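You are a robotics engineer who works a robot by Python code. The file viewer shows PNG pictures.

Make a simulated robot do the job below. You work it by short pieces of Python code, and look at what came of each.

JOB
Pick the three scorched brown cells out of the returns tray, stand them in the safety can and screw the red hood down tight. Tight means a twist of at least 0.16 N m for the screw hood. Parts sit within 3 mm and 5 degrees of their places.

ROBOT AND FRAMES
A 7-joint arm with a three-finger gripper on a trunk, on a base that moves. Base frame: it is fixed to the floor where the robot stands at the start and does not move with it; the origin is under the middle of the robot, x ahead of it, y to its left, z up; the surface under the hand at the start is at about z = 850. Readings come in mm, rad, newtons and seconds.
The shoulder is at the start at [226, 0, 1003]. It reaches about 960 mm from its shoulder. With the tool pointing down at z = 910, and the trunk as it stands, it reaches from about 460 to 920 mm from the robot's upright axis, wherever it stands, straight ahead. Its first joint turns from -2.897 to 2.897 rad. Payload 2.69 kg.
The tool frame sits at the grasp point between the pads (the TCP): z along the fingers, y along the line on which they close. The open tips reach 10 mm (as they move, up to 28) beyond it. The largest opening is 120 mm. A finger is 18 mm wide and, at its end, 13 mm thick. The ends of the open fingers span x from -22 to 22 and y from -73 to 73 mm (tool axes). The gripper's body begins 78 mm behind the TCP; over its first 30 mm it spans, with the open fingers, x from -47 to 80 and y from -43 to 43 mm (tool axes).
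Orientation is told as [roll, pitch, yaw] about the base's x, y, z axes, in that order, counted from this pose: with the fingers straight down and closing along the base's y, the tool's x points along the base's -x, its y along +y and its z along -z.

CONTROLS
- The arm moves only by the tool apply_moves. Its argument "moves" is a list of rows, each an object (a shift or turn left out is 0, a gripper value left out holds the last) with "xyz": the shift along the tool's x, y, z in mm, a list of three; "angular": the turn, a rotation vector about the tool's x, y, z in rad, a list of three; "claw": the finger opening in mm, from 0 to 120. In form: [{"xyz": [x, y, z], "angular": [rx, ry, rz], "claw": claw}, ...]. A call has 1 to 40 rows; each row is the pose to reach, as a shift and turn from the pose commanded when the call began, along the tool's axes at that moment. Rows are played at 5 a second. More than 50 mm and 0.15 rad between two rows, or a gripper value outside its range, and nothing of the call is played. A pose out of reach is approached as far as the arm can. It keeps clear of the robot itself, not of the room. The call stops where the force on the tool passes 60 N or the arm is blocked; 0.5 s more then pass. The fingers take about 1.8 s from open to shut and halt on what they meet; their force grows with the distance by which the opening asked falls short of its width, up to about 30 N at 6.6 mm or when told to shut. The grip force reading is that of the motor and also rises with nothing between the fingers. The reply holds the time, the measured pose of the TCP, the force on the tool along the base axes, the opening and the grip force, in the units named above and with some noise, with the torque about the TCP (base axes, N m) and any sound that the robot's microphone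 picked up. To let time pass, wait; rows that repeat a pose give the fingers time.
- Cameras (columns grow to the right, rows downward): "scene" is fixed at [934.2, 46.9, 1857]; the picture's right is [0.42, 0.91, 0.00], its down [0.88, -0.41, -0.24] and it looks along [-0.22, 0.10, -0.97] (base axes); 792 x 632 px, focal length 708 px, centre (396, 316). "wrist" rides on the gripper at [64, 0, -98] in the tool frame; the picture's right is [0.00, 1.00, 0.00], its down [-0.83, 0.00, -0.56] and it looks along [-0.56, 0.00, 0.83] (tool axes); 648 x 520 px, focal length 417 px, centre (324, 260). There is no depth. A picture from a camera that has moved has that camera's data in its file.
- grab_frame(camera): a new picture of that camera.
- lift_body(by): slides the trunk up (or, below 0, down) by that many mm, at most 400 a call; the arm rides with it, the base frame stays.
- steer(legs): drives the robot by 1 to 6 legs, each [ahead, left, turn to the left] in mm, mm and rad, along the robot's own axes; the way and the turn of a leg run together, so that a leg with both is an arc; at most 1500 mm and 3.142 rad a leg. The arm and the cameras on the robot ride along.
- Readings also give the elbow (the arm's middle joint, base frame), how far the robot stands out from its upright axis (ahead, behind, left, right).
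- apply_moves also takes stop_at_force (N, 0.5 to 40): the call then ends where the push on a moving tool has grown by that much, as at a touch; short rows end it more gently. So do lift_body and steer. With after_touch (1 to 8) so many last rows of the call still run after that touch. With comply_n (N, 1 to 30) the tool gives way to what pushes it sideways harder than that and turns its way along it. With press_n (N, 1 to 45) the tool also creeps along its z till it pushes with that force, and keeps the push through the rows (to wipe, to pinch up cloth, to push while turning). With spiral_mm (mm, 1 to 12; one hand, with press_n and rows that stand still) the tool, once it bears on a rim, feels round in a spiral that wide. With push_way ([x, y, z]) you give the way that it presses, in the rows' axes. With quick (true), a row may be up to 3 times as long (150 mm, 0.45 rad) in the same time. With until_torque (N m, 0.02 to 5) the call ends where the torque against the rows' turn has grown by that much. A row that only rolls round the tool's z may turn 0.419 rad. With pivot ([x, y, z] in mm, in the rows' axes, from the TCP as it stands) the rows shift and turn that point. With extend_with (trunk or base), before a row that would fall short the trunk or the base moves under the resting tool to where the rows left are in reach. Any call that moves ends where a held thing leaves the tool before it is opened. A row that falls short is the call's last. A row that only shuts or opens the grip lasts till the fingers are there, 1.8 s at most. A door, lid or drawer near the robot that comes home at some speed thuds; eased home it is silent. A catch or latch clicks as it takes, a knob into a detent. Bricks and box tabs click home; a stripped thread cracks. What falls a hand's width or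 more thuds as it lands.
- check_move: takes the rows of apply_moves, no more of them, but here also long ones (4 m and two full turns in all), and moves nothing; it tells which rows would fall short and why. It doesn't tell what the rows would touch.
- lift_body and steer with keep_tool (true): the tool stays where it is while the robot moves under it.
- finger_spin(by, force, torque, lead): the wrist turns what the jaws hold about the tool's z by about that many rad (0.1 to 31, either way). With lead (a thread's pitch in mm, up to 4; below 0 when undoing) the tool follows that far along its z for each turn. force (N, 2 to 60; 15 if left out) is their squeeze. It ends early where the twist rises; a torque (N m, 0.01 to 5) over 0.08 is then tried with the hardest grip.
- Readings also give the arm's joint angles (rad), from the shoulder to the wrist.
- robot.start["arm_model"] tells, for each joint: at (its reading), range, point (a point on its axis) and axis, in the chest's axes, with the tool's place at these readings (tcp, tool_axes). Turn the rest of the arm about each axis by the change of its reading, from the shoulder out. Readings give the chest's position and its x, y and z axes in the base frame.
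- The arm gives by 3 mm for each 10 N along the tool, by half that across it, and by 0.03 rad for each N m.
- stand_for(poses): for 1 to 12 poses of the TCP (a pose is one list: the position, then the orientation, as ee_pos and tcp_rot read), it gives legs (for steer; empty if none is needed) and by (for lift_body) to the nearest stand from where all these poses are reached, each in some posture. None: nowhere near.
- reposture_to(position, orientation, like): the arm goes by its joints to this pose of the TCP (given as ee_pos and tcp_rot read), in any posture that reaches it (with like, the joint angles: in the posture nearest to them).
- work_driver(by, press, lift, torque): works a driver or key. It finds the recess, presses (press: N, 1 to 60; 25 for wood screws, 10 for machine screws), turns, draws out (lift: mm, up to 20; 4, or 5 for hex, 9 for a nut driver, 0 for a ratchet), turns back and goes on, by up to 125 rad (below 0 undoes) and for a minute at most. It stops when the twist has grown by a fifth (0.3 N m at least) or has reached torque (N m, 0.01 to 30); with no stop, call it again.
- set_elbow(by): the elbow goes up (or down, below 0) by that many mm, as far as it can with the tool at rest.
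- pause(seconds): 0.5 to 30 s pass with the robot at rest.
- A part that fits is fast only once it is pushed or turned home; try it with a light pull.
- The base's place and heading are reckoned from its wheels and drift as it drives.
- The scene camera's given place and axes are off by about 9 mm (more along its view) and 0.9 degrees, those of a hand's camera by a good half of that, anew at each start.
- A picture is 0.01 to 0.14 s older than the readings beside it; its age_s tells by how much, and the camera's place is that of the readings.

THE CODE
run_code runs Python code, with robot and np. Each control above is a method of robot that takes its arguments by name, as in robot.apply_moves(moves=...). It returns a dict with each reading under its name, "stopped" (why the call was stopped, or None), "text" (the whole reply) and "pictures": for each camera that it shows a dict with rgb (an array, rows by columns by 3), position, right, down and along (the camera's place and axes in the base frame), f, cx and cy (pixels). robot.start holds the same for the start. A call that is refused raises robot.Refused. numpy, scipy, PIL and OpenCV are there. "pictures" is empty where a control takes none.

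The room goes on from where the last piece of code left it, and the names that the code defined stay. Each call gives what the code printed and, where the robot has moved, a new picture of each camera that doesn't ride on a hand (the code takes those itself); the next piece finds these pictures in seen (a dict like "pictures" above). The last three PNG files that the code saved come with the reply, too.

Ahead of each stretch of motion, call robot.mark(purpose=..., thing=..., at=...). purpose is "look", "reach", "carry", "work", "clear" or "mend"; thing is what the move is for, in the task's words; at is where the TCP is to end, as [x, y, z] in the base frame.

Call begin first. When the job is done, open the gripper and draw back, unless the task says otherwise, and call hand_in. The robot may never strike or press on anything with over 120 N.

Request:
begin()

```text
The code runs in /workdir/runs/start0.
time_s: 0.0
ee_pos: [473.0, -156.4, 1082.0]
tcp_rot: [0.002, 0.001, 0.001]
contact_force: [-0.1, 0.9, -0.4]
wrist_torque: [0.02, 0.0, 0.01]
finger_gap: 120.1
grasp_force: 0.2
joint angles: [-0.627, 1.958, 0.824, 2.068, 0.822, 1.951, 1.396]
elbow: [502.8, 169.0, 1163.6]
trunk travel left (down, up): [-580.0, 33.0]
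robot x, y, heading: [0.3, -1.9, 0.0]
stands out: [575.0, 306.0, 306.0, 306.0]
chest position: [126.4, 0.0, 1002.3]
chest axes: [[1.0, 0.0, 0.0], [0.0, 1.0, 0.0], [0.0, 0.0, 1.0]]
at 0 s; pictures: scene
```

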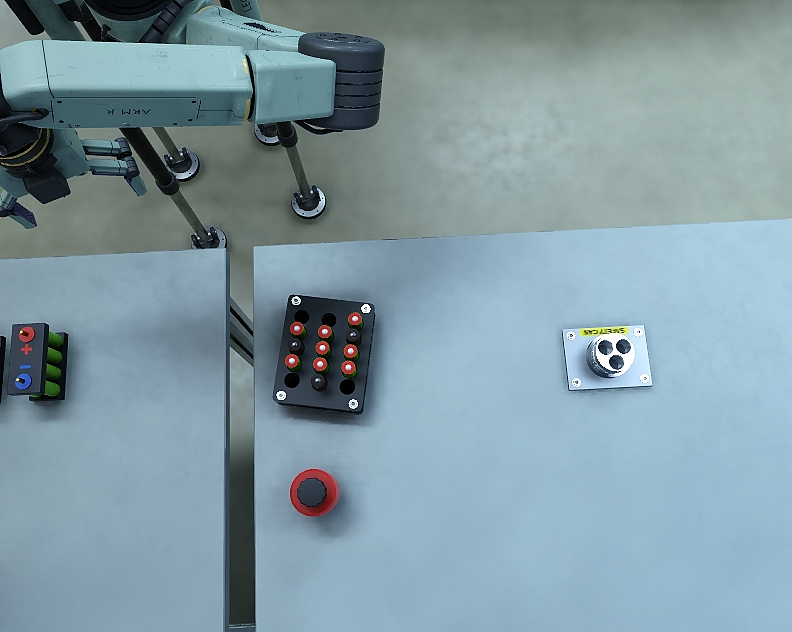

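```python
from PIL import Image
import cv2, json
s=robot.start
print({k:v for k,v in s.items() if k not in('pictures','text')})
p=s['pictures']['scene']
print({k:v for k,v in p.items() if k!='rgb'})
def crop(p,x0,y0,x1,y1,k,name):
    im=Image.fromarray(np.asarray(p['rgb']).astype(np.uint8)).crop((x0,y0,x1,y1)).resize((int((x1-x0)*k),int((y1-y0)*k)),Image.BICUBIC); im.save(name)
crop(p,260,280,390,430,7,'a.png')
crop(p,550,310,670,400,8,'b.png')
w=robot.grab_frame(camera='wrist')
print(w['text']); print({k:v for k,v in w['pictures']['wrist'].items() if k!='rgb'})
Image.fromarray(w['pictures']['wrist']['rgb']).save('c.png')
```

```text
{'stopped': None, 'time_s': 0.0, 'ee_pos': [473.0, -156.4, 1082.0], 'tcp_rot': [0.002, 0.001, 0.001], 'contact_force': [-0.1, 0.9, -0.4], 'wrist_torque': [0.02, 0.0, 0.01], 'finger_gap': 120.1, 'grasp_force': 0.2, 'joint angles': [-0.627, 1.958, 0.824, 2.068, 0.822, 1.951, 1.396], 'elbow': [502.8, 169.0, 1163.6], 'trunk travel left (down, up)': [-580.0, 33.0], 'robot x, y, heading': [0.3, -1.9, 0.0], 'stands out': [575.0, 306.0, 306.0, 306.0], 'chest position': [126.4, 0.0, 1002.3], 'chest axes': [[1.0, 0.0, 0.0], [0.0, 1.0, 0.0], [0.0, 0.0, 1.0]], 'arm_model': {'at': [-0.6271, 1.95878, 0.82432, 2.06839, 0.82135, 1.95145, 1.39609], 'range': [[-2.86234, 2.86234], [-1.15192, 2.16421], [-2.56563, 2.56563], [0.03491, 2.56563], [-2.86234, 2.86234], [-2.00713, 2.00713], [-3.00197, 3.00197]], 'point': [[100.0, 0.0, 100.0], [100.0, 0.0, 0.0], [181.0, 58.7, 40.9], [377.7, 169.3, 158.3], [386.0, 68.3, 223.5], [346.4, -155.5, 314.5], [346.4, -155.5, 244.5]], 'axis': [[0.0, 0.0, -1.0], [0.5869, -0.8097, 0.0], [0.7495, 0.5433, 0.3783], [0.6233, -0.3869, -0.6795], [-0.1619, -0.914, 0.3719], [0.9847, -0.1744, 0.0], [0.0, -0.0004, -1.0]], 'slides': [False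, False, False, False, False, False, False], 'tcp': [346.4, -155.6, 79.1], 'tool_axes': [[-1.0, 0.0006, 0.0], [0.0006, 1.0, -0.0004], [0.0, -0.0004, -1.0]]}}
{'position': array([ 934.2,   46.9, 1857. ]), 'right': array([0.422 , 0.9066, 0.    ]), 'down': array([ 0.8792, -0.4092, -0.2442]), 'along': array([-0.2214,  0.103 , -0.9697]), 'f': 708.1, 'cx': 396.0, 'cy': 316.0, 'age_s': 0.115}
taken
{'position': array([ 408.2, -155.9, 1179.4]), 'right': array([-3.5e-03,  1.0e+00,  1.0e-04]), 'down': array([0.8312, 0.0029, 0.5561]), 'along': array([ 0.5561,  0.002 , -0.8312]), 'f': 416.9, 'cx': 324.0, 'cy': 260.0, 'age_s': 0.12}
at 0 s; pictures: a.png, b.png, c.png
```

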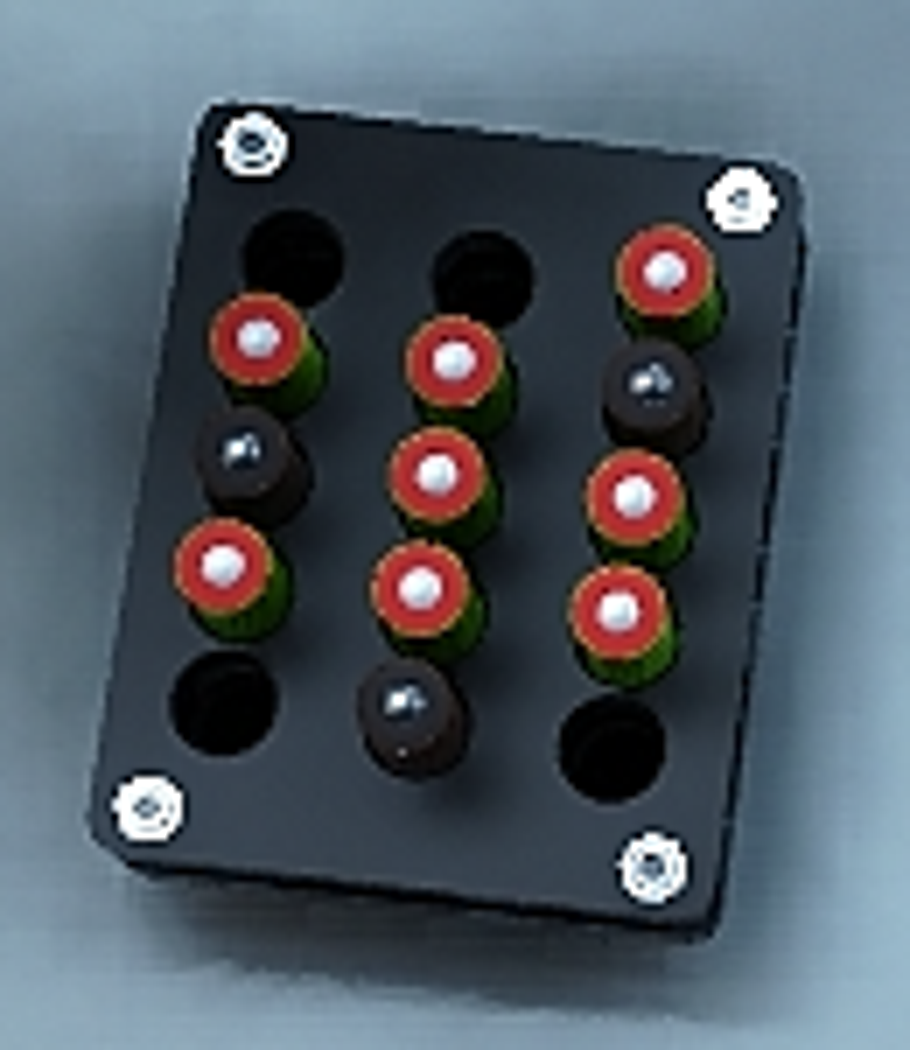

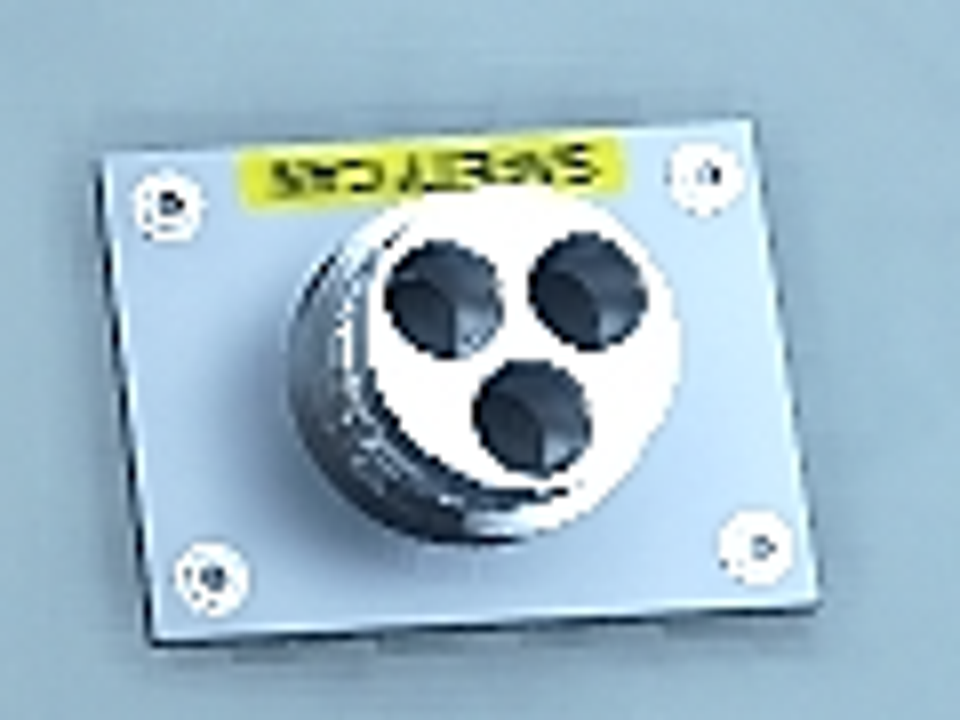

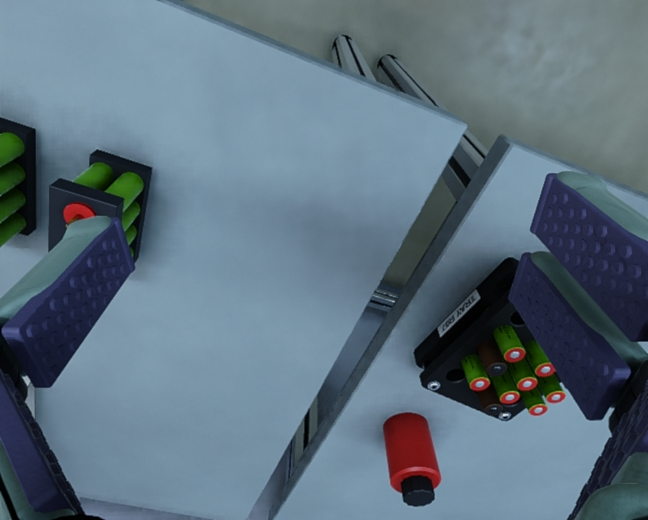

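```python
S0=p; W0=w['pictures']['wrist']
def ray(p,u,v):
    d=np.array(p['along'])+np.array(p['right'])*(u-p['cx'])/p['f']+np.array(p['down'])*(v-p['cy'])/p['f']
    return np.array(p['position'],float),d/np.linalg.norm(d)
def atz(p,u,v,z):
    o,d=ray(p,u,v); return o+d*(z-o[2])/d[2]
def proj(p,X):
    d=np.array(X,float)-np.array(p['position']); z=d@np.array(p['along'])
    return np.array([p['cx']+p['f']*(d@np.array(p['right']))/z,p['cy']+p['f']*(d@np.array(p['down']))/z])
def tri(obs):
    A=np.zeros((3,3));b=np.zeros(3);rs=[]
    for p,u,v in obs:
        o,d=ray(p,u,v);M=np.eye(3)-np.outer(d,d);A+=M;b+=M@o;rs.append((o,M))
    X=np.linalg.solve(A,b);return X,[round(float(np.linalg.norm(M@(X-o))),2) for o,M in rs]
np.set_printoptions(precision=3,suppress=True)
for n,(a,b) in dict(b1=(241,452),b2=(652,384),b3=(404,703),g11=(258,339),g13=(221,566),g30=(665,272),g33=(617,611)).items():
    print(n,atz(S0,260+a/7,280+b/7,920))
for n,(a,b) in dict(h1=(443,298),h2=(588,291),h3=(532,418)).items():
    print(n,atz(S0,550+a/8,310+b/8,900))
print('hood',atz(S0,311,492,940),atz(S0,311,492,850))
for uv in [(254,247),(792,220),(256,630),(225,249),(0,260)]: print(uv,atz(S0,*uv,850))
crop(W0,370,240,630,520,4,'a.png')
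crop(S0,275,455,355,535,10,'b.png')
crop(S0,0,0,400,260,3,'c.png')
```

```text
b1 [698.449   5.236 920.   ]
b2 [719.649  82.636 920.   ]
b3 [756.554  14.345 920.   ]
g11 [679.212  16.964 920.   ]
g13 [717.406  -6.956 920.   ]
g30 [700.321  94.06  920.   ]
g33 [757.461  58.373 920.   ]
h1 [877.765 391.457 900.   ]
h2 [887.233 414.714 900.   ]
h3 [902.581 395.062 900.   ]
hood [886.562 -48.801 940.   ] [881.886 -58.194 850.   ]
(254, 247) [517.201   5.453 850.   ]
(792, 220) [821.741 762.414 850.   ]
(256, 630) [1013.638 -193.831  850.   ]
(225, 249) [501.761 -35.245 850.   ]
(0, 260) [ 375.88  -346.886  850.   ]
at 0 s; pictures: a.png, b.png, c.png
```

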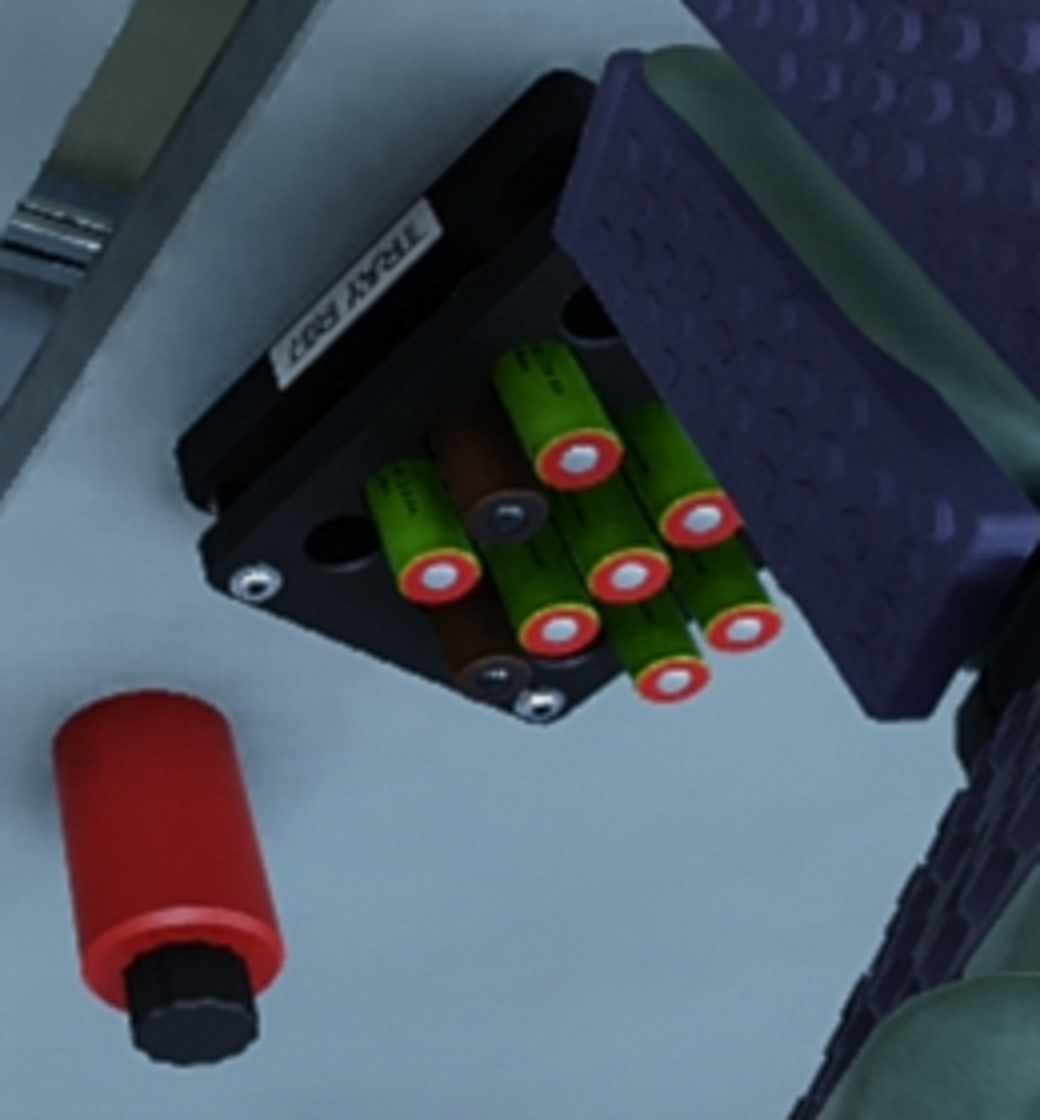

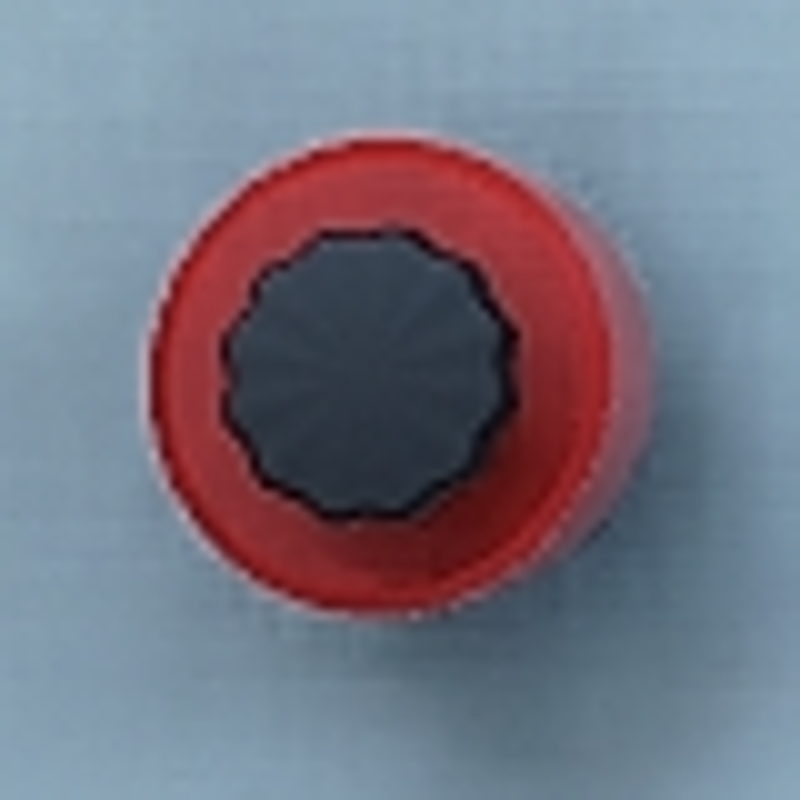

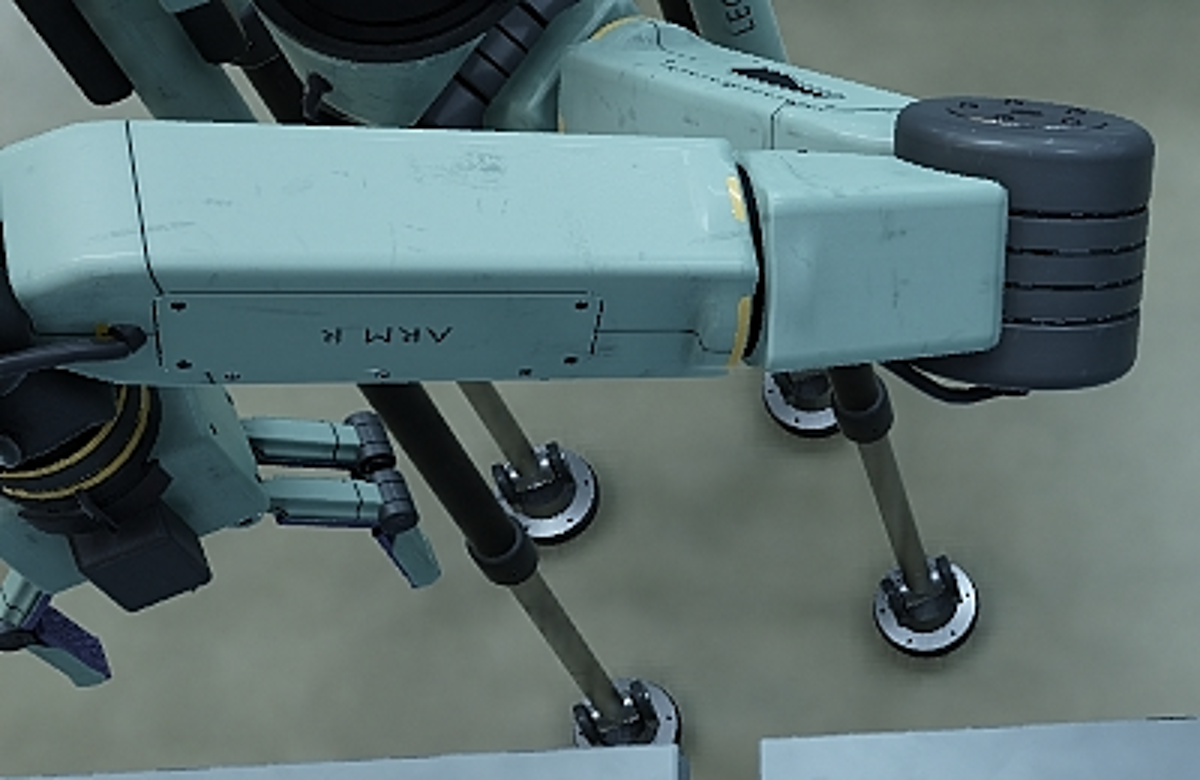

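```python
sc=lambda a,b:(S0,260+a/7-.5,280+b/7-.5)
wc=lambda a,b:(W0,370+a/4-.5,240+b/4-.5)
pairs=dict(b1=((241,452),(508,516)),b3=((404,703),(494,678)),g11=((258,339),(579,458)),g13=((221,566),(439,576)),g21=((454,360),(702,519)),g22=((437,474),(629,575)),g23=((420,589),(559,629)),g32=((634,496),(742,628)),g33=((617,611),(672,679)),s1=((148,808),(255,582)),s2=((653,868),(540,703)))
for n,(a,b) in pairs.items(): print(n,tri([sc(*a),wc(*b)]))
print('knob',tri([(S0,275+36.8-.5,455+37.3-.5),wc(194,1032)]))
print('red top',tri([(S0,275+38.0-.5,455+37.6-.5),wc(184,965)]))
print(atz(*wc(141,738),850))
for yaw in [0,-0.57]:
  for zs in [(910,1020)]:
    poses=[[x,y,z,0,0,yaw] for x,y in [(698,5),(720,83),(890,400),(887,-49)] for z in zs]
    print(yaw,robot.stand_for(poses=poses)['text'])
```

```text
b1 (array([698.484,   3.147, 920.335]), [1.96, 1.96])
b3 (array([756.364,  12.678, 920.518]), [1.48, 1.48])
g11 (array([679.526,  14.625, 920.522]), [2.28, 2.28])
g13 (array([717.587,  -8.915, 921.459]), [1.86, 1.86])
g21 (array([699.345,  47.6  , 920.275]), [2.13, 2.13])
g22 (array([718.424,  35.871, 920.374]), [1.81, 1.81])
g23 (array([737.586,  24.079, 920.63 ]), [1.65, 1.65])
g32 (array([738.258,  68.652, 919.694]), [1.72, 1.72])
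g33 (array([757.245,  56.803, 920.078]), [1.4, 1.4])
s1 (array([749.683, -41.667, 896.841]), [1.68, 1.68])
s2 (array([801.321,  43.38 , 895.285]), [0.81, 0.81])
knob (array([886.628, -48.84 , 940.095]), [0.5, 0.5])
red top (array([886.492, -48.894, 921.551]), [0.14, 0.14])
[882.811 -50.031 850.   ]
0 legs: [[225.0, 150.0, 0.0]]
by: 0.0
-0.57 legs: [[225.0, 150.0, 0.0]]
by: 0.0
at 0 s; pictures: scene
```

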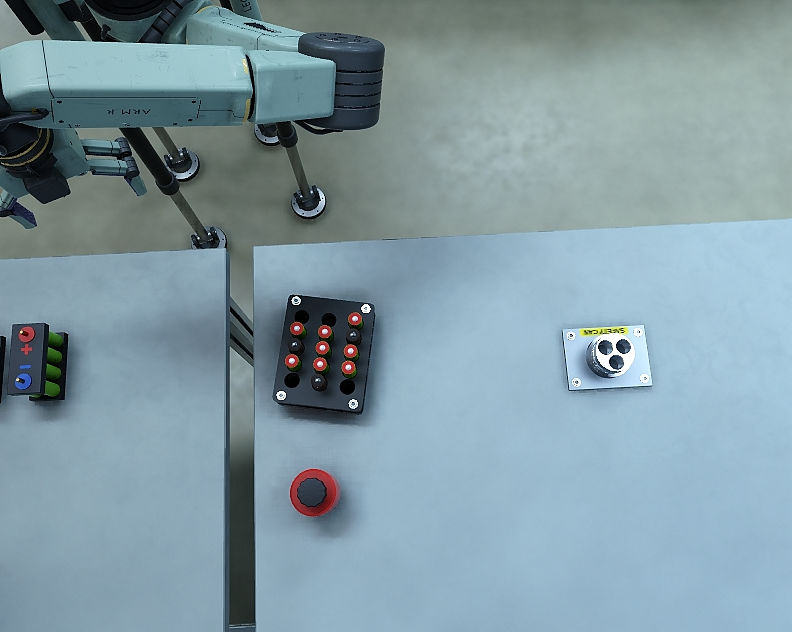

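```python
from scipy.spatial.transform import Rotation as Rot
from scipy.optimize import least_squares
AM=s['arm_model']; q0=np.array(AM['at']); rng=np.array(AM['range'])
R0=np.diag([-1.,1,-1])
def Rtool(rpy): return Rot.from_euler('xyz',rpy).as_matrix()@R0
def fk(q):
    R=np.eye(3);t=np.zeros(3)
    for i in range(7):
        a=np.array(AM['axis'][i]);a/=np.linalg.norm(a);pt=np.array(AM['point'][i])
        Ri=Rot.from_rotvec(a*(q[i]-q0[i])).as_matrix()
        t=t+R@(pt-Ri@pt);R=R@Ri
    return R@np.array(AM['tcp'])+t,R@np.array(AM['tool_axes']).T
def ik(P,yaw,stand,qs):
    Rb=Rot.from_euler('z',stand[2]).as_matrix(); c=np.array([stand[0],stand[1],0])+Rb@np.array([126.4,0,1002.3])
    Pc=Rb.T@(np.array(P)-c);Rc=Rb.T@Rtool([0,0,yaw])
    def f(q):
        x,R=fk(q);return np.r_[x-Pc,300*Rot.from_matrix(R@Rc.T).as_rotvec(),0.5*(q-qs)]
    r=least_squares(f,np.clip(qs,rng[:,0]+.01,rng[:,1]-.01),bounds=(rng[:,0],rng[:,1]));return r.x,np.linalg.norm(r.fun[:6])
for st in [(160,230,0),(170,280,-0.38),(150,220,-0.2)]:
    print(st);q=q0
    for P,y in [((698,5,935),-.55),((698,5,1010),-.55),((890,400,1010),-.3),((890,400,930),-.3),((887,-49,945),-.5),((887,-49,1030),-.5),((890,400,1040),0)]:
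        q,e=ik(P,y,st,q);print(' ',P,q,round(e,2))
```

```text
(160, 230, 0)
  (698, 5, 935) [-0.441  1.72   1.18   2.1    1.236  1.824  1.96 ] 0.0
  (698, 5, 1010) [-0.412  1.824  1.058  1.977  1.111  1.915  1.978] 0.0
  (890, 400, 1010) [-1.056  1.771  1.148  1.456  1.403  2.007  2.961] 0.0
  (890, 400, 930) [-1.103  1.65   1.229  1.584  1.482  1.91   2.932] 0.0
  (887, -49, 945) [-0.192  1.751  1.315  1.38   1.436  1.853  2.411] 0.0
  (887, -49, 1030) [-0.133  1.876  1.252  1.22   1.375  1.965  2.467] 0.0
  (890, 400, 1040) [-1.05   1.853  1.165  1.393  1.34   2.007  2.689] 0.0
(170, 280, -0.38)
  (698, 5, 935) [-0.885  1.628  1.115  2.142  1.262  1.916  1.987] 0.0
  (698, 5, 1010) [-0.848  1.744  0.991  2.018  1.13   1.995  1.994] 0.0
  (890, 400, 1010) [-1.461  1.76   1.144  1.423  1.439  2.007  3.002] 12.31
  (890, 400, 930) [-1.481  1.592  1.168  1.525  1.571  1.973  3.002] 5.12
  (887, -49, 945) [-0.637  1.692  1.241  1.428  1.493  1.913  2.437] 0.0
  (887, -49, 1030) [-0.582  1.833  1.186  1.271  1.415  2.007  2.487] 0.0
  (890, 400, 1040) [-1.444  1.858  1.183  1.314  1.369  2.007  2.79 ] 0.0
(150, 220, -0.2)
  (698, 5, 935) [-0.775  1.638  1.118  2.151  1.253  1.905  2.046] 0.0
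  (698, 5, 1010) [-0.74   1.753  0.993  2.026  1.12   1.985  2.054] 0.0
  (890, 400, 1010) [-1.287  1.748  1.136  1.406  1.471  2.007  3.002] 26.91
  (890, 400, 930) [-1.315  1.611  1.191  1.503  1.571  1.947  3.002] 19.8
  (887, -49, 945) [-0.503  1.703  1.254  1.433  1.478  1.901  2.475] 0.0
  (887, -49, 1030) [-0.445  1.833  1.186  1.277  1.413  2.007  2.524] 0.0
  (890, 400, 1040) [-1.253  1.862  1.199  1.238  1.397  2.007  2.864] 0.0
at 0 s; pictures: none, as the robot has not moved
```

```python
robot.mark(purpose='reach',thing='scorched brown cell',at=[633,74,1082])
r=robot.steer(legs=[[160,230,0]])
print(r['text']); print(r['pictures'].keys())
w=robot.grab_frame(camera='wrist'); W1=w['pictures']['wrist']
print({k:v for k,v in W1.items() if k!='rgb'})
crop(W1,0,0,648,520,2,'a.png')
```

```text
time_s: 2.5
ee_pos: [633.1, 71.7, 1081.9]
tcp_rot: [0.001, 0.001, -0.003]
contact_force: [-0.3, 0.7, -0.8]
wrist_torque: [0.01, 0.0, -0.02]
finger_gap: 120.1
grasp_force: 0.2
joint angles: [-0.627, 1.958, 0.824, 2.068, 0.822, 1.951, 1.396]
elbow: [666.0, 395.6, 1164.0]
trunk travel left (down, up): [-580.0, 33.0]
robot x, y, heading: [159.8, 227.7, -0.001]
stands out: [575.0, 306.0, 306.0, 306.0]
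chest position: [286.7, 229.8, 1003.5]
chest axes: [[1.0, -0.0031, 0.0001], [0.0031, 1.0, 0.0003], [-0.0001, -0.0003, 1.0]]
dict_keys([])
{'position': array([ 568.9,   72.5, 1179.2]), 'right': array([-0.001,  1.   ,  0.001]), 'down': array([ 0.832, -0.   ,  0.554]), 'along': array([ 0.554,  0.001, -0.832]), 'f': 416.9, 'cx': 324.0, 'cy': 260.0, 'age_s': 0.107}
at 3 s; pictures: scene, a.png
```

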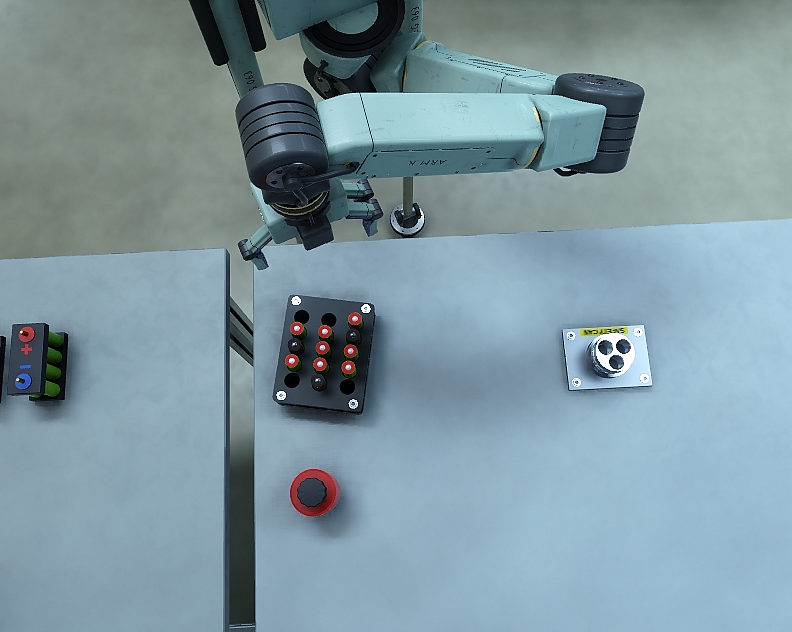

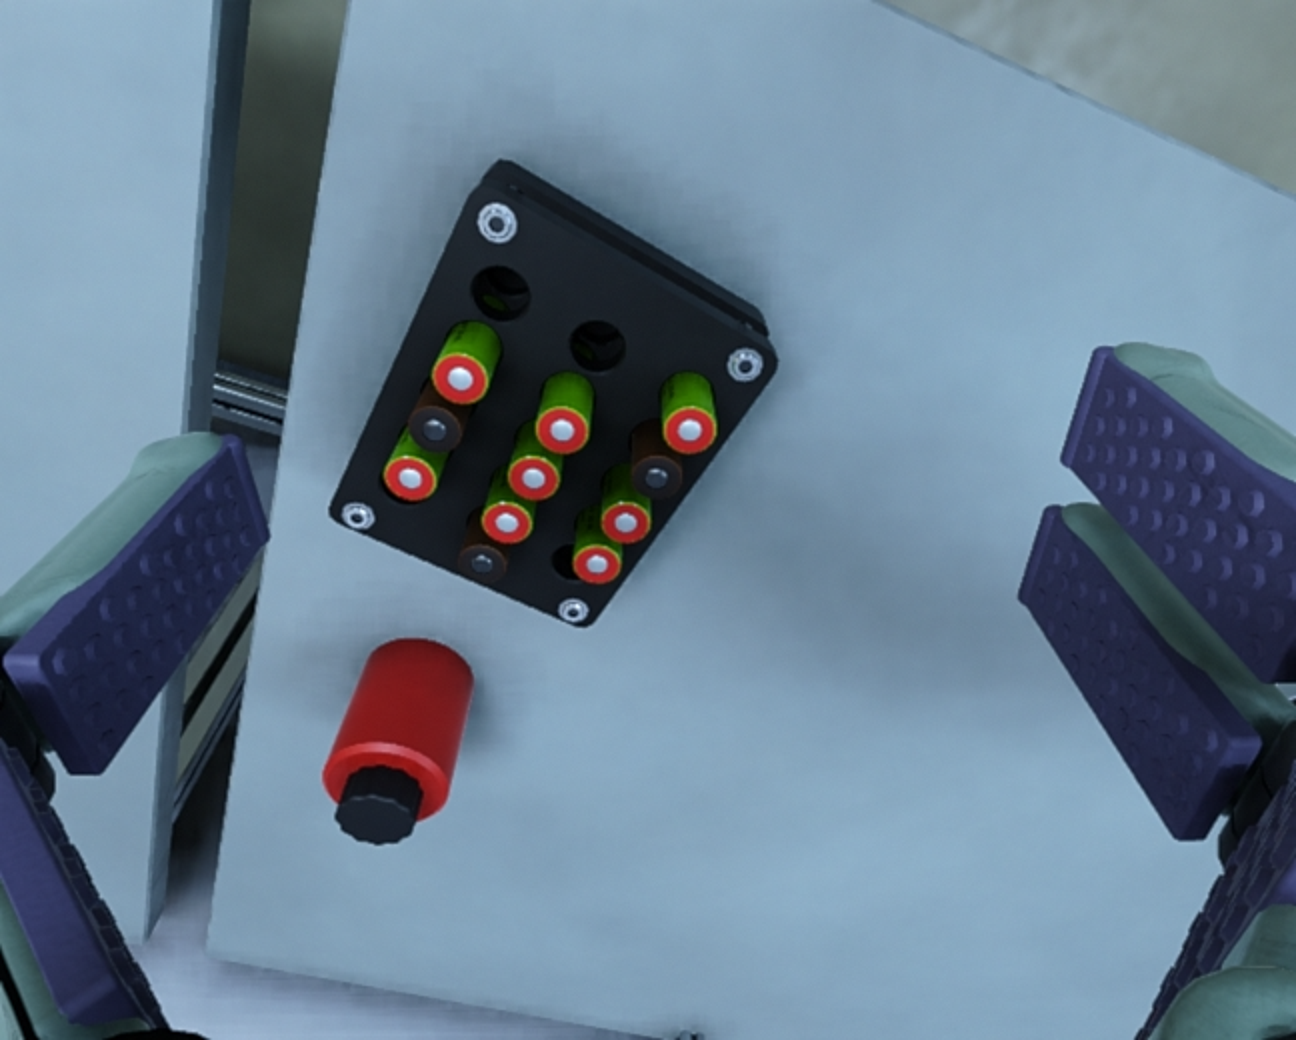

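```python
# nominal mount
def camR(p): 
    M=np.c_[p['right'],p['down'],p['along']];U,_,V=np.linalg.svd(M);return U@V
def snap(n=12,cam='wrist'):
    L=[robot.grab_frame(camera=cam)['pictures'][cam] for i in range(n)]
    o=dict(L[-1]);o['rgb']=np.mean([l['rgb'].astype(float) for l in L],0)
    for k in('position','right','down','along'): o[k]=np.mean([l[k] for l in L],0)
    o['sd']=(np.std([l['position'] for l in L],0),np.std([l['along'] for l in L],0))
    R=camR(o);o['right'],o['down'],o['along']=R.T
    return o
W1=snap(); print({k:v for k,v in W1.items() if k!='rgb'})
print({k:v for k,v in w.items() if k!='pictures'})
S1=snap(8,'scene')
def rings(p,amin=20):
    im=np.asarray(p['rgb'],float);k=4
    im=cv2.resize(im,None,fx=k,fy=k,interpolation=cv2.INTER_CUBIC)
    m=((im[...,0]-im[...,1]>45)&(im[...,0]>110)).astype(np.uint8)
    cs,h=cv2.findContours(m,cv2.RETR_CCOMP,cv2.CHAIN_APPROX_NONE);out=[]
    for c,hh in zip(cs,h[0]):
        if hh[3]<0 and hh[2]>=0 and cv2.contourArea(c)>amin*k*k:
            (x,y),(a,b),t=cv2.fitEllipse(c)
            out.append(((x+.5)/k-.5,(y+.5)/k-.5,a/k,b/k,cv2.contourArea(c)/(np.pi*a*b/4)))
    return np.array(out)
for P in (S1,W0,W1):
    for e in rings(P): print(e,atz(P,e[0],e[1],920))
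    print()
crop(S1,575,320,655,390,12,'b.png')
```

```text
{'position': array([ 568.9,   72.5, 1179.2]), 'right': array([-0.001,  1.   ,  0.001]), 'down': array([ 0.832, -0.   ,  0.554]), 'along': array([ 0.554,  0.001, -0.832]), 'f': 416.9, 'cx': 324.0, 'cy': 260.0, 'age_s': 0.107, 'sd': (array([0., 0., 0.]), array([0., 0., 0.]))}
{'stopped': None, 'text': 'taken', 'taken': ''}
[313.41  491.942  46.886  48.247   1.   ] [886.762 -48.031 920.   ]
[347.845 366.876  12.571  12.98    0.999] [756.792  58.26  920.   ]
[319.474 363.641  12.509  12.88    0.998] [736.712  25.536 920.   ]
[291.179 360.272  12.552  13.081   0.998] [716.459  -7.1   920.   ]
[350.046 350.422  12.413  12.56    0.998] [737.519  70.092 920.   ]
[321.932 347.227  12.287  12.772   0.999] [717.496  37.484 920.   ]
[324.238 331.074  12.258  12.775   0.998] [698.303  49.24  920.   ]
[296.262 327.901  12.354  12.795   0.999] [678.207  16.543 920.   ]
[354.417 318.264  12.309  12.63    0.999] [699.238  93.704 920.   ]

[414.419 461.746  47.339  67.485   0.759] [850.128 -54.236 920.   ]
[537.932 409.938   9.758  17.848   0.998] [758.882  56.254 920.   ]
[555.627 397.155  10.184  18.502   0.999] [739.4    67.624 920.   ]
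[509.487 397.409  10.608  18.622   0.998] [739.926  23.426 920.   ]
[479.458 383.964  11.337  18.898   0.998] [720.642  -9.506 920.   ]
[527.035 383.849  11.338  19.293   0.998] [720.329  34.914 920.   ]
[545.086 369.668  11.68   18.968   0.987] [700.944  46.008 920.   ]
[514.461 354.547  12.135  20.025   0.998] [681.569  13.164 920.   ]

[197.968 371.176  64.     78.239   0.759] [862.931 -41.581 920.   ]
[297.936 282.161  17.315  22.394   0.998] [762.23  52.64 920.  ]
[312.367 261.25   18.423  22.573   0.999] [742.73   64.108 920.   ]
[252.76  261.38   18.567  23.236   0.999] [742.845  19.485 920.   ]
[266.23  238.978  19.798  23.85    1.   ] [723.348  31.055 920.   ]
[204.374 239.061  19.625  24.686   0.999] [723.418 -13.648 920.   ]
[344.392 215.013  21.762  24.524   1.   ] [703.927  87.009 920.   ]
[280.535 214.978  21.566  24.66    1.   ] [703.903  42.506 920.   ]
[229.399 189.194  22.89   26.485   1.   ] [684.511   9.307 920.   ]
at 3 s; pictures: b.png
```

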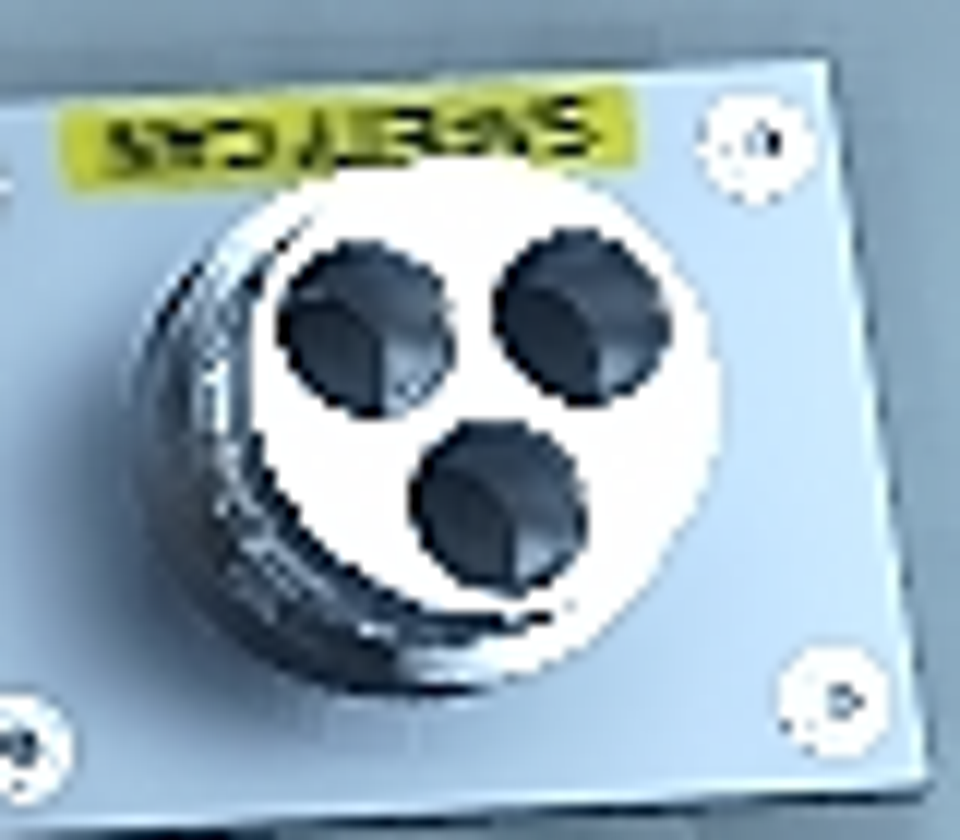

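```python
from scipy.spatial.transform import Slerp
from scipy.ndimage import gaussian_filter1d
CMD=[np.array([633.0,72.2,1081.7]),Rtool([0,0,0])]
LOG=[]
def plan(way,rpy,claw=None,step=36,rstep=0.12,blend=25,rot_span=(0,1),claw_from=0.,nmin=2):
    pts=np.array([CMD[0]]+[np.array(x,float) for x in way])
    d=np.r_[0,np.cumsum(np.linalg.norm(np.diff(pts,axis=0),axis=1))]
    dense=[pts[0]]
    for i in range(1,len(pts)-1):
        a,b,c=pts[i-1:i+2];la=np.linalg.norm(a-b);lc=np.linalg.norm(c-b)
        bl=blend[i-1] if np.ndim(blend) else blend
        A=b+(a-b)/la*min(bl,la*(1 if i==1 else .5));C=b+(c-b)/lc*min(bl,lc*(1 if i==len(pts)-2 else .5))
        dense+=[(1-t)**2*A+2*t*(1-t)*b+t*t*C for t in np.linspace(0,1,15)]
    dense=np.array(dense+[pts[-1]]);d=np.r_[0,np.cumsum(np.linalg.norm(np.diff(dense,axis=0),axis=1))]
    Rt=Rtool(rpy) if np.ndim(rpy)==1 else rpy
    rv=Rot.from_matrix(CMD[1].T@Rt).as_rotvec()
    for n in range(nmin,41):
        t=np.arange(0,n+1)/n;u=0.25*t+0.75*(0.5-0.5*np.cos(np.pi*t))
        P=np.array([np.interp(u*d[-1],d,dense[:,k]) for k in range(3)]).T
        f=np.clip((u-rot_span[0])/(rot_span[1]-rot_span[0]),0,1)
        if np.linalg.norm(np.diff(P,axis=0),axis=1).max()<=step and np.diff(f).max()*np.linalg.norm(rv)<=rstep: break
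    rows=[]
    for Pi,fi,ui in zip(P[1:],f[1:],u[1:]):
        row={'xyz':[float(x) for x in CMD[1].T@(Pi-CMD[0])],'angular':[float(x) for x in rv*fi]}
        if claw is not None and ui>=claw_from: row['claw']=float(claw)
        rows.append(row)
    return rows,[pts[-1].copy(),Rt]
def show(r): print(r['text'])
def go(way,rpy,opts={},**k):
    global CMD
    rows,end=plan(way,rpy,**k)
    r=robot.apply_moves(moves=rows,**opts);show(r)
    if r['stopped']: CMD=[np.array(r['ee_pos'],float),end[1]]
    else: CMD=end
    LOG.append((CMD[0].copy(),CMD[1].copy(),r))
    return r
def wr(name='a.png',k=2):
    W=robot.grab_frame(camera='wrist')['pictures']['wrist'];W['cmd']=(CMD[0].copy(),CMD[1].copy())
    if name: crop(W,0,0,648,520,k,name)
    return W
W1['cmd']=(CMD[0].copy(),CMD[1].copy())
YT=-0.534
tgt=[723.3,75.6,975]
rows,_=plan([[715,75,1020],tgt],[0,0,YT],claw=27,nmin=9)
print(len(rows),robot.check_move(moves=rows)['text'])
robot.mark(purpose='reach',thing='scorched brown cell',at=tgt)
r=go([[715,75,1020],tgt],[0,0,YT],claw=27,nmin=9)
print(r['pictures'].keys())
W2=wr();print({k:v for k,v in W2.items() if k!='rgb'})
for e in rings(W2): print(e,atz(W2,e[0],e[1],920))
```

```text
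9 every row is in reach
time_s: 4.8
ee_pos: [722.2, 76.0, 975.1]
tcp_rot: [-0.003, 0.003, -0.538]
contact_force: [-0.2, -0.2, 0.5]
wrist_torque: [0.0, -0.01, 0.02]
finger_gap: 27.5
grasp_force: 0.0
joint angles: [-0.7, 1.873, 1.148, 2.084, 1.089, 1.768, 2.178]
elbow: [668.0, 421.6, 1123.7]
joints allow a turn about the tool's z of: [0.873, -5.236]
trunk travel left (down, up): [-580.0, 33.0]
robot x, y, heading: [160.0, 228.1, -0.001]
stands out: [612.0, 306.0, 306.0, 306.0]
chest position: [286.6, 230.9, 1004.5]
chest axes: [[1.0, -0.003, 0.0001], [0.003, 1.0, 0.0], [-0.0001, 0.0, 1.0]]
dict_keys([])
{'position': array([ 668.8,  107.1, 1074.2]), 'right': array([ 0.507,  0.862, -0.003]), 'down': array([ 0.718, -0.422,  0.553]), 'along': array([ 0.476, -0.283, -0.833]), 'f': 416.9, 'cx': 324.0, 'cy': 260.0, 'age_s': 0.116, 'cmd': (array([723.3,  75.6, 975. ]), array([[-0.861,  0.509,  0.   ],
       [ 0.509,  0.861,  0.   ],
       [ 0.   ,  0.   , -1.   ]]))}
[286.538 440.655  87.684 116.004   0.791] [861.62  -34.055 920.   ]
[149.48  275.952  29.41   40.556   1.   ] [724.102 -18.327 920.   ]
[320.799 275.579  31.016  38.039   1.   ] [763.47  49.2  920.  ]
[320.585 231.646  34.744  40.291   0.999] [743.674  60.87  920.   ]
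[122.573 181.595  37.47   49.053   1.   ] [684.522   5.    920.   ]
[221.489 181.397  39.784  45.948   1.   ] [704.275  38.782 920.   ]
[320.057 122.152  47.525  48.575   1.   ] [704.227  84.127 920.   ]
at 5 s; pictures: scene, a.png
```

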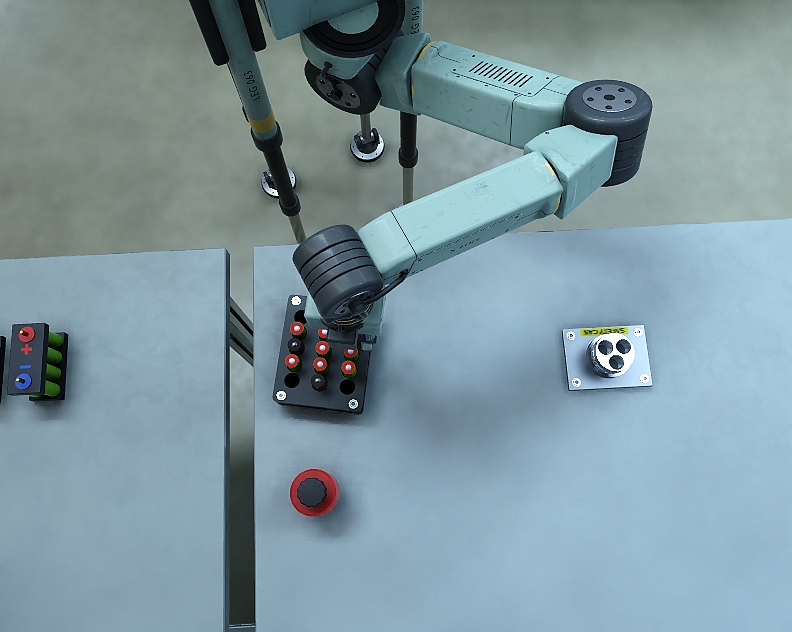

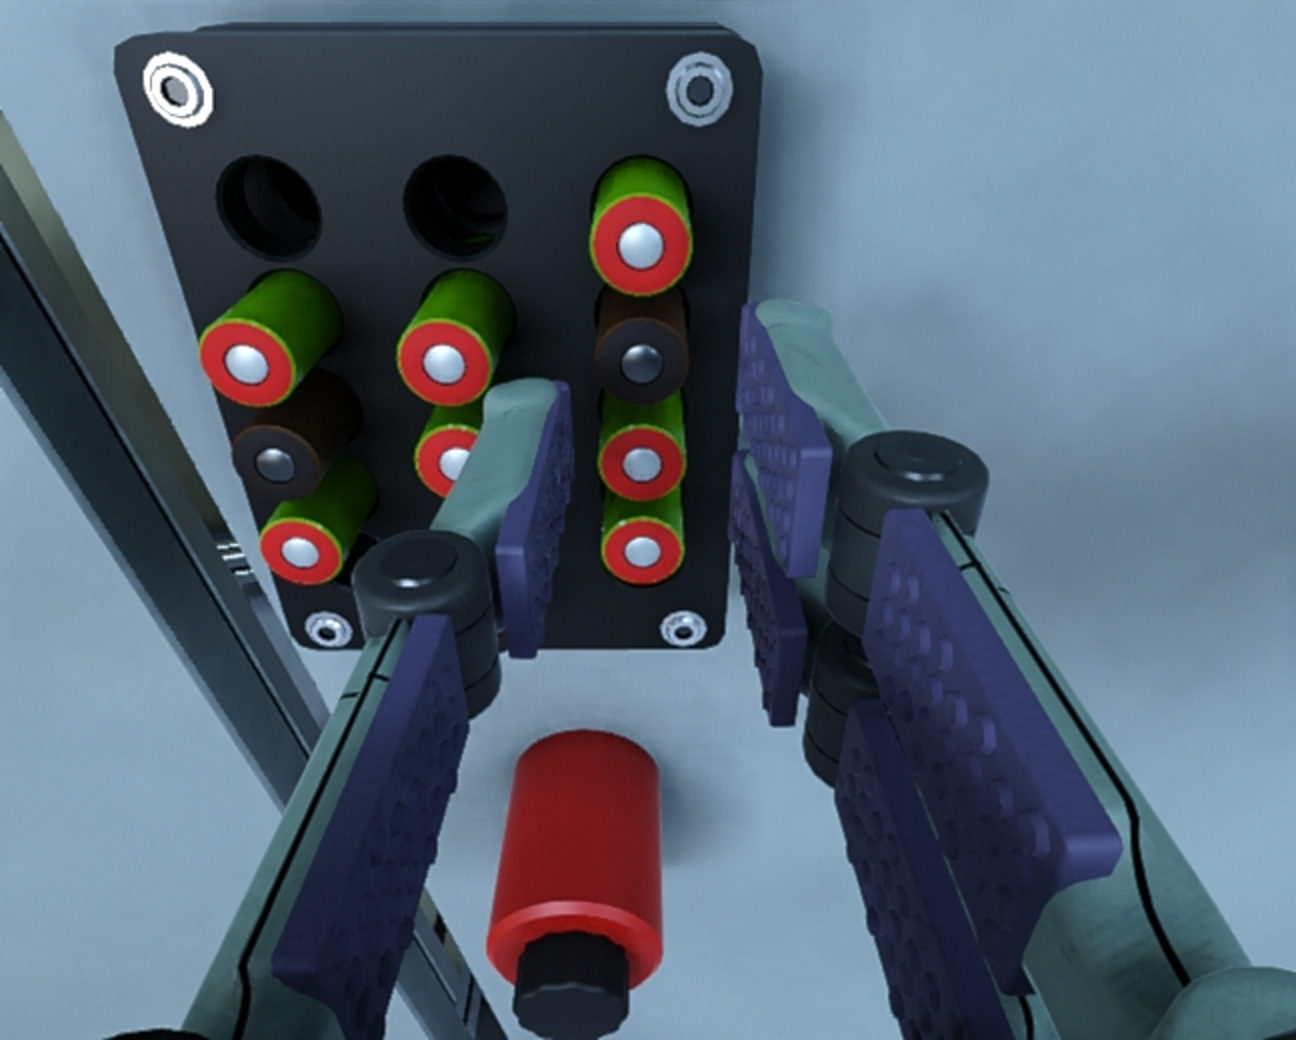

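```python
from PIL import ImageDraw
def gcrop(p,x0,y0,x1,y1,k,name=None,gamma=0.7,pts=[],grid=10):
    a=(255*(np.asarray(p['rgb'],float)/255)**gamma).astype(np.uint8)
    im=Image.fromarray(a).crop((x0,y0,x1,y1)).resize((int((x1-x0)*k),int((y1-y0)*k)),Image.BICUBIC);d=ImageDraw.Draw(im)
    for x in range(x0,x1):
        if x%grid==0: d.line([((x-x0+.5)*k,0),((x-x0+.5)*k,8)],fill='yellow');d.text(((x-x0+.5)*k-8,10),str(x),fill='yellow')
    for y in range(y0,y1):
        if y%grid==0: d.line([(0,(y-y0+.5)*k),(8,(y-y0+.5)*k)],fill='yellow');d.text((10,(y-y0+.5)*k-5),str(y),fill='yellow')
    for u,v in pts:
        X,Y=(u-x0+.5)*k,(v-y0+.5)*k;d.ellipse([X-1.5,Y-1.5,X+1.5,Y+1.5],fill='cyan')
    if name: im.save(name)
    return im
gcrop(W2,230,140,430,290,6,'a.png')
gcrop(W1,0,200,160,400,5,'b.png')
gcrop(W1,490,160,648,430,5,'c.png')
```

```text
at 5 s; pictures: a.png, b.png, c.png
```

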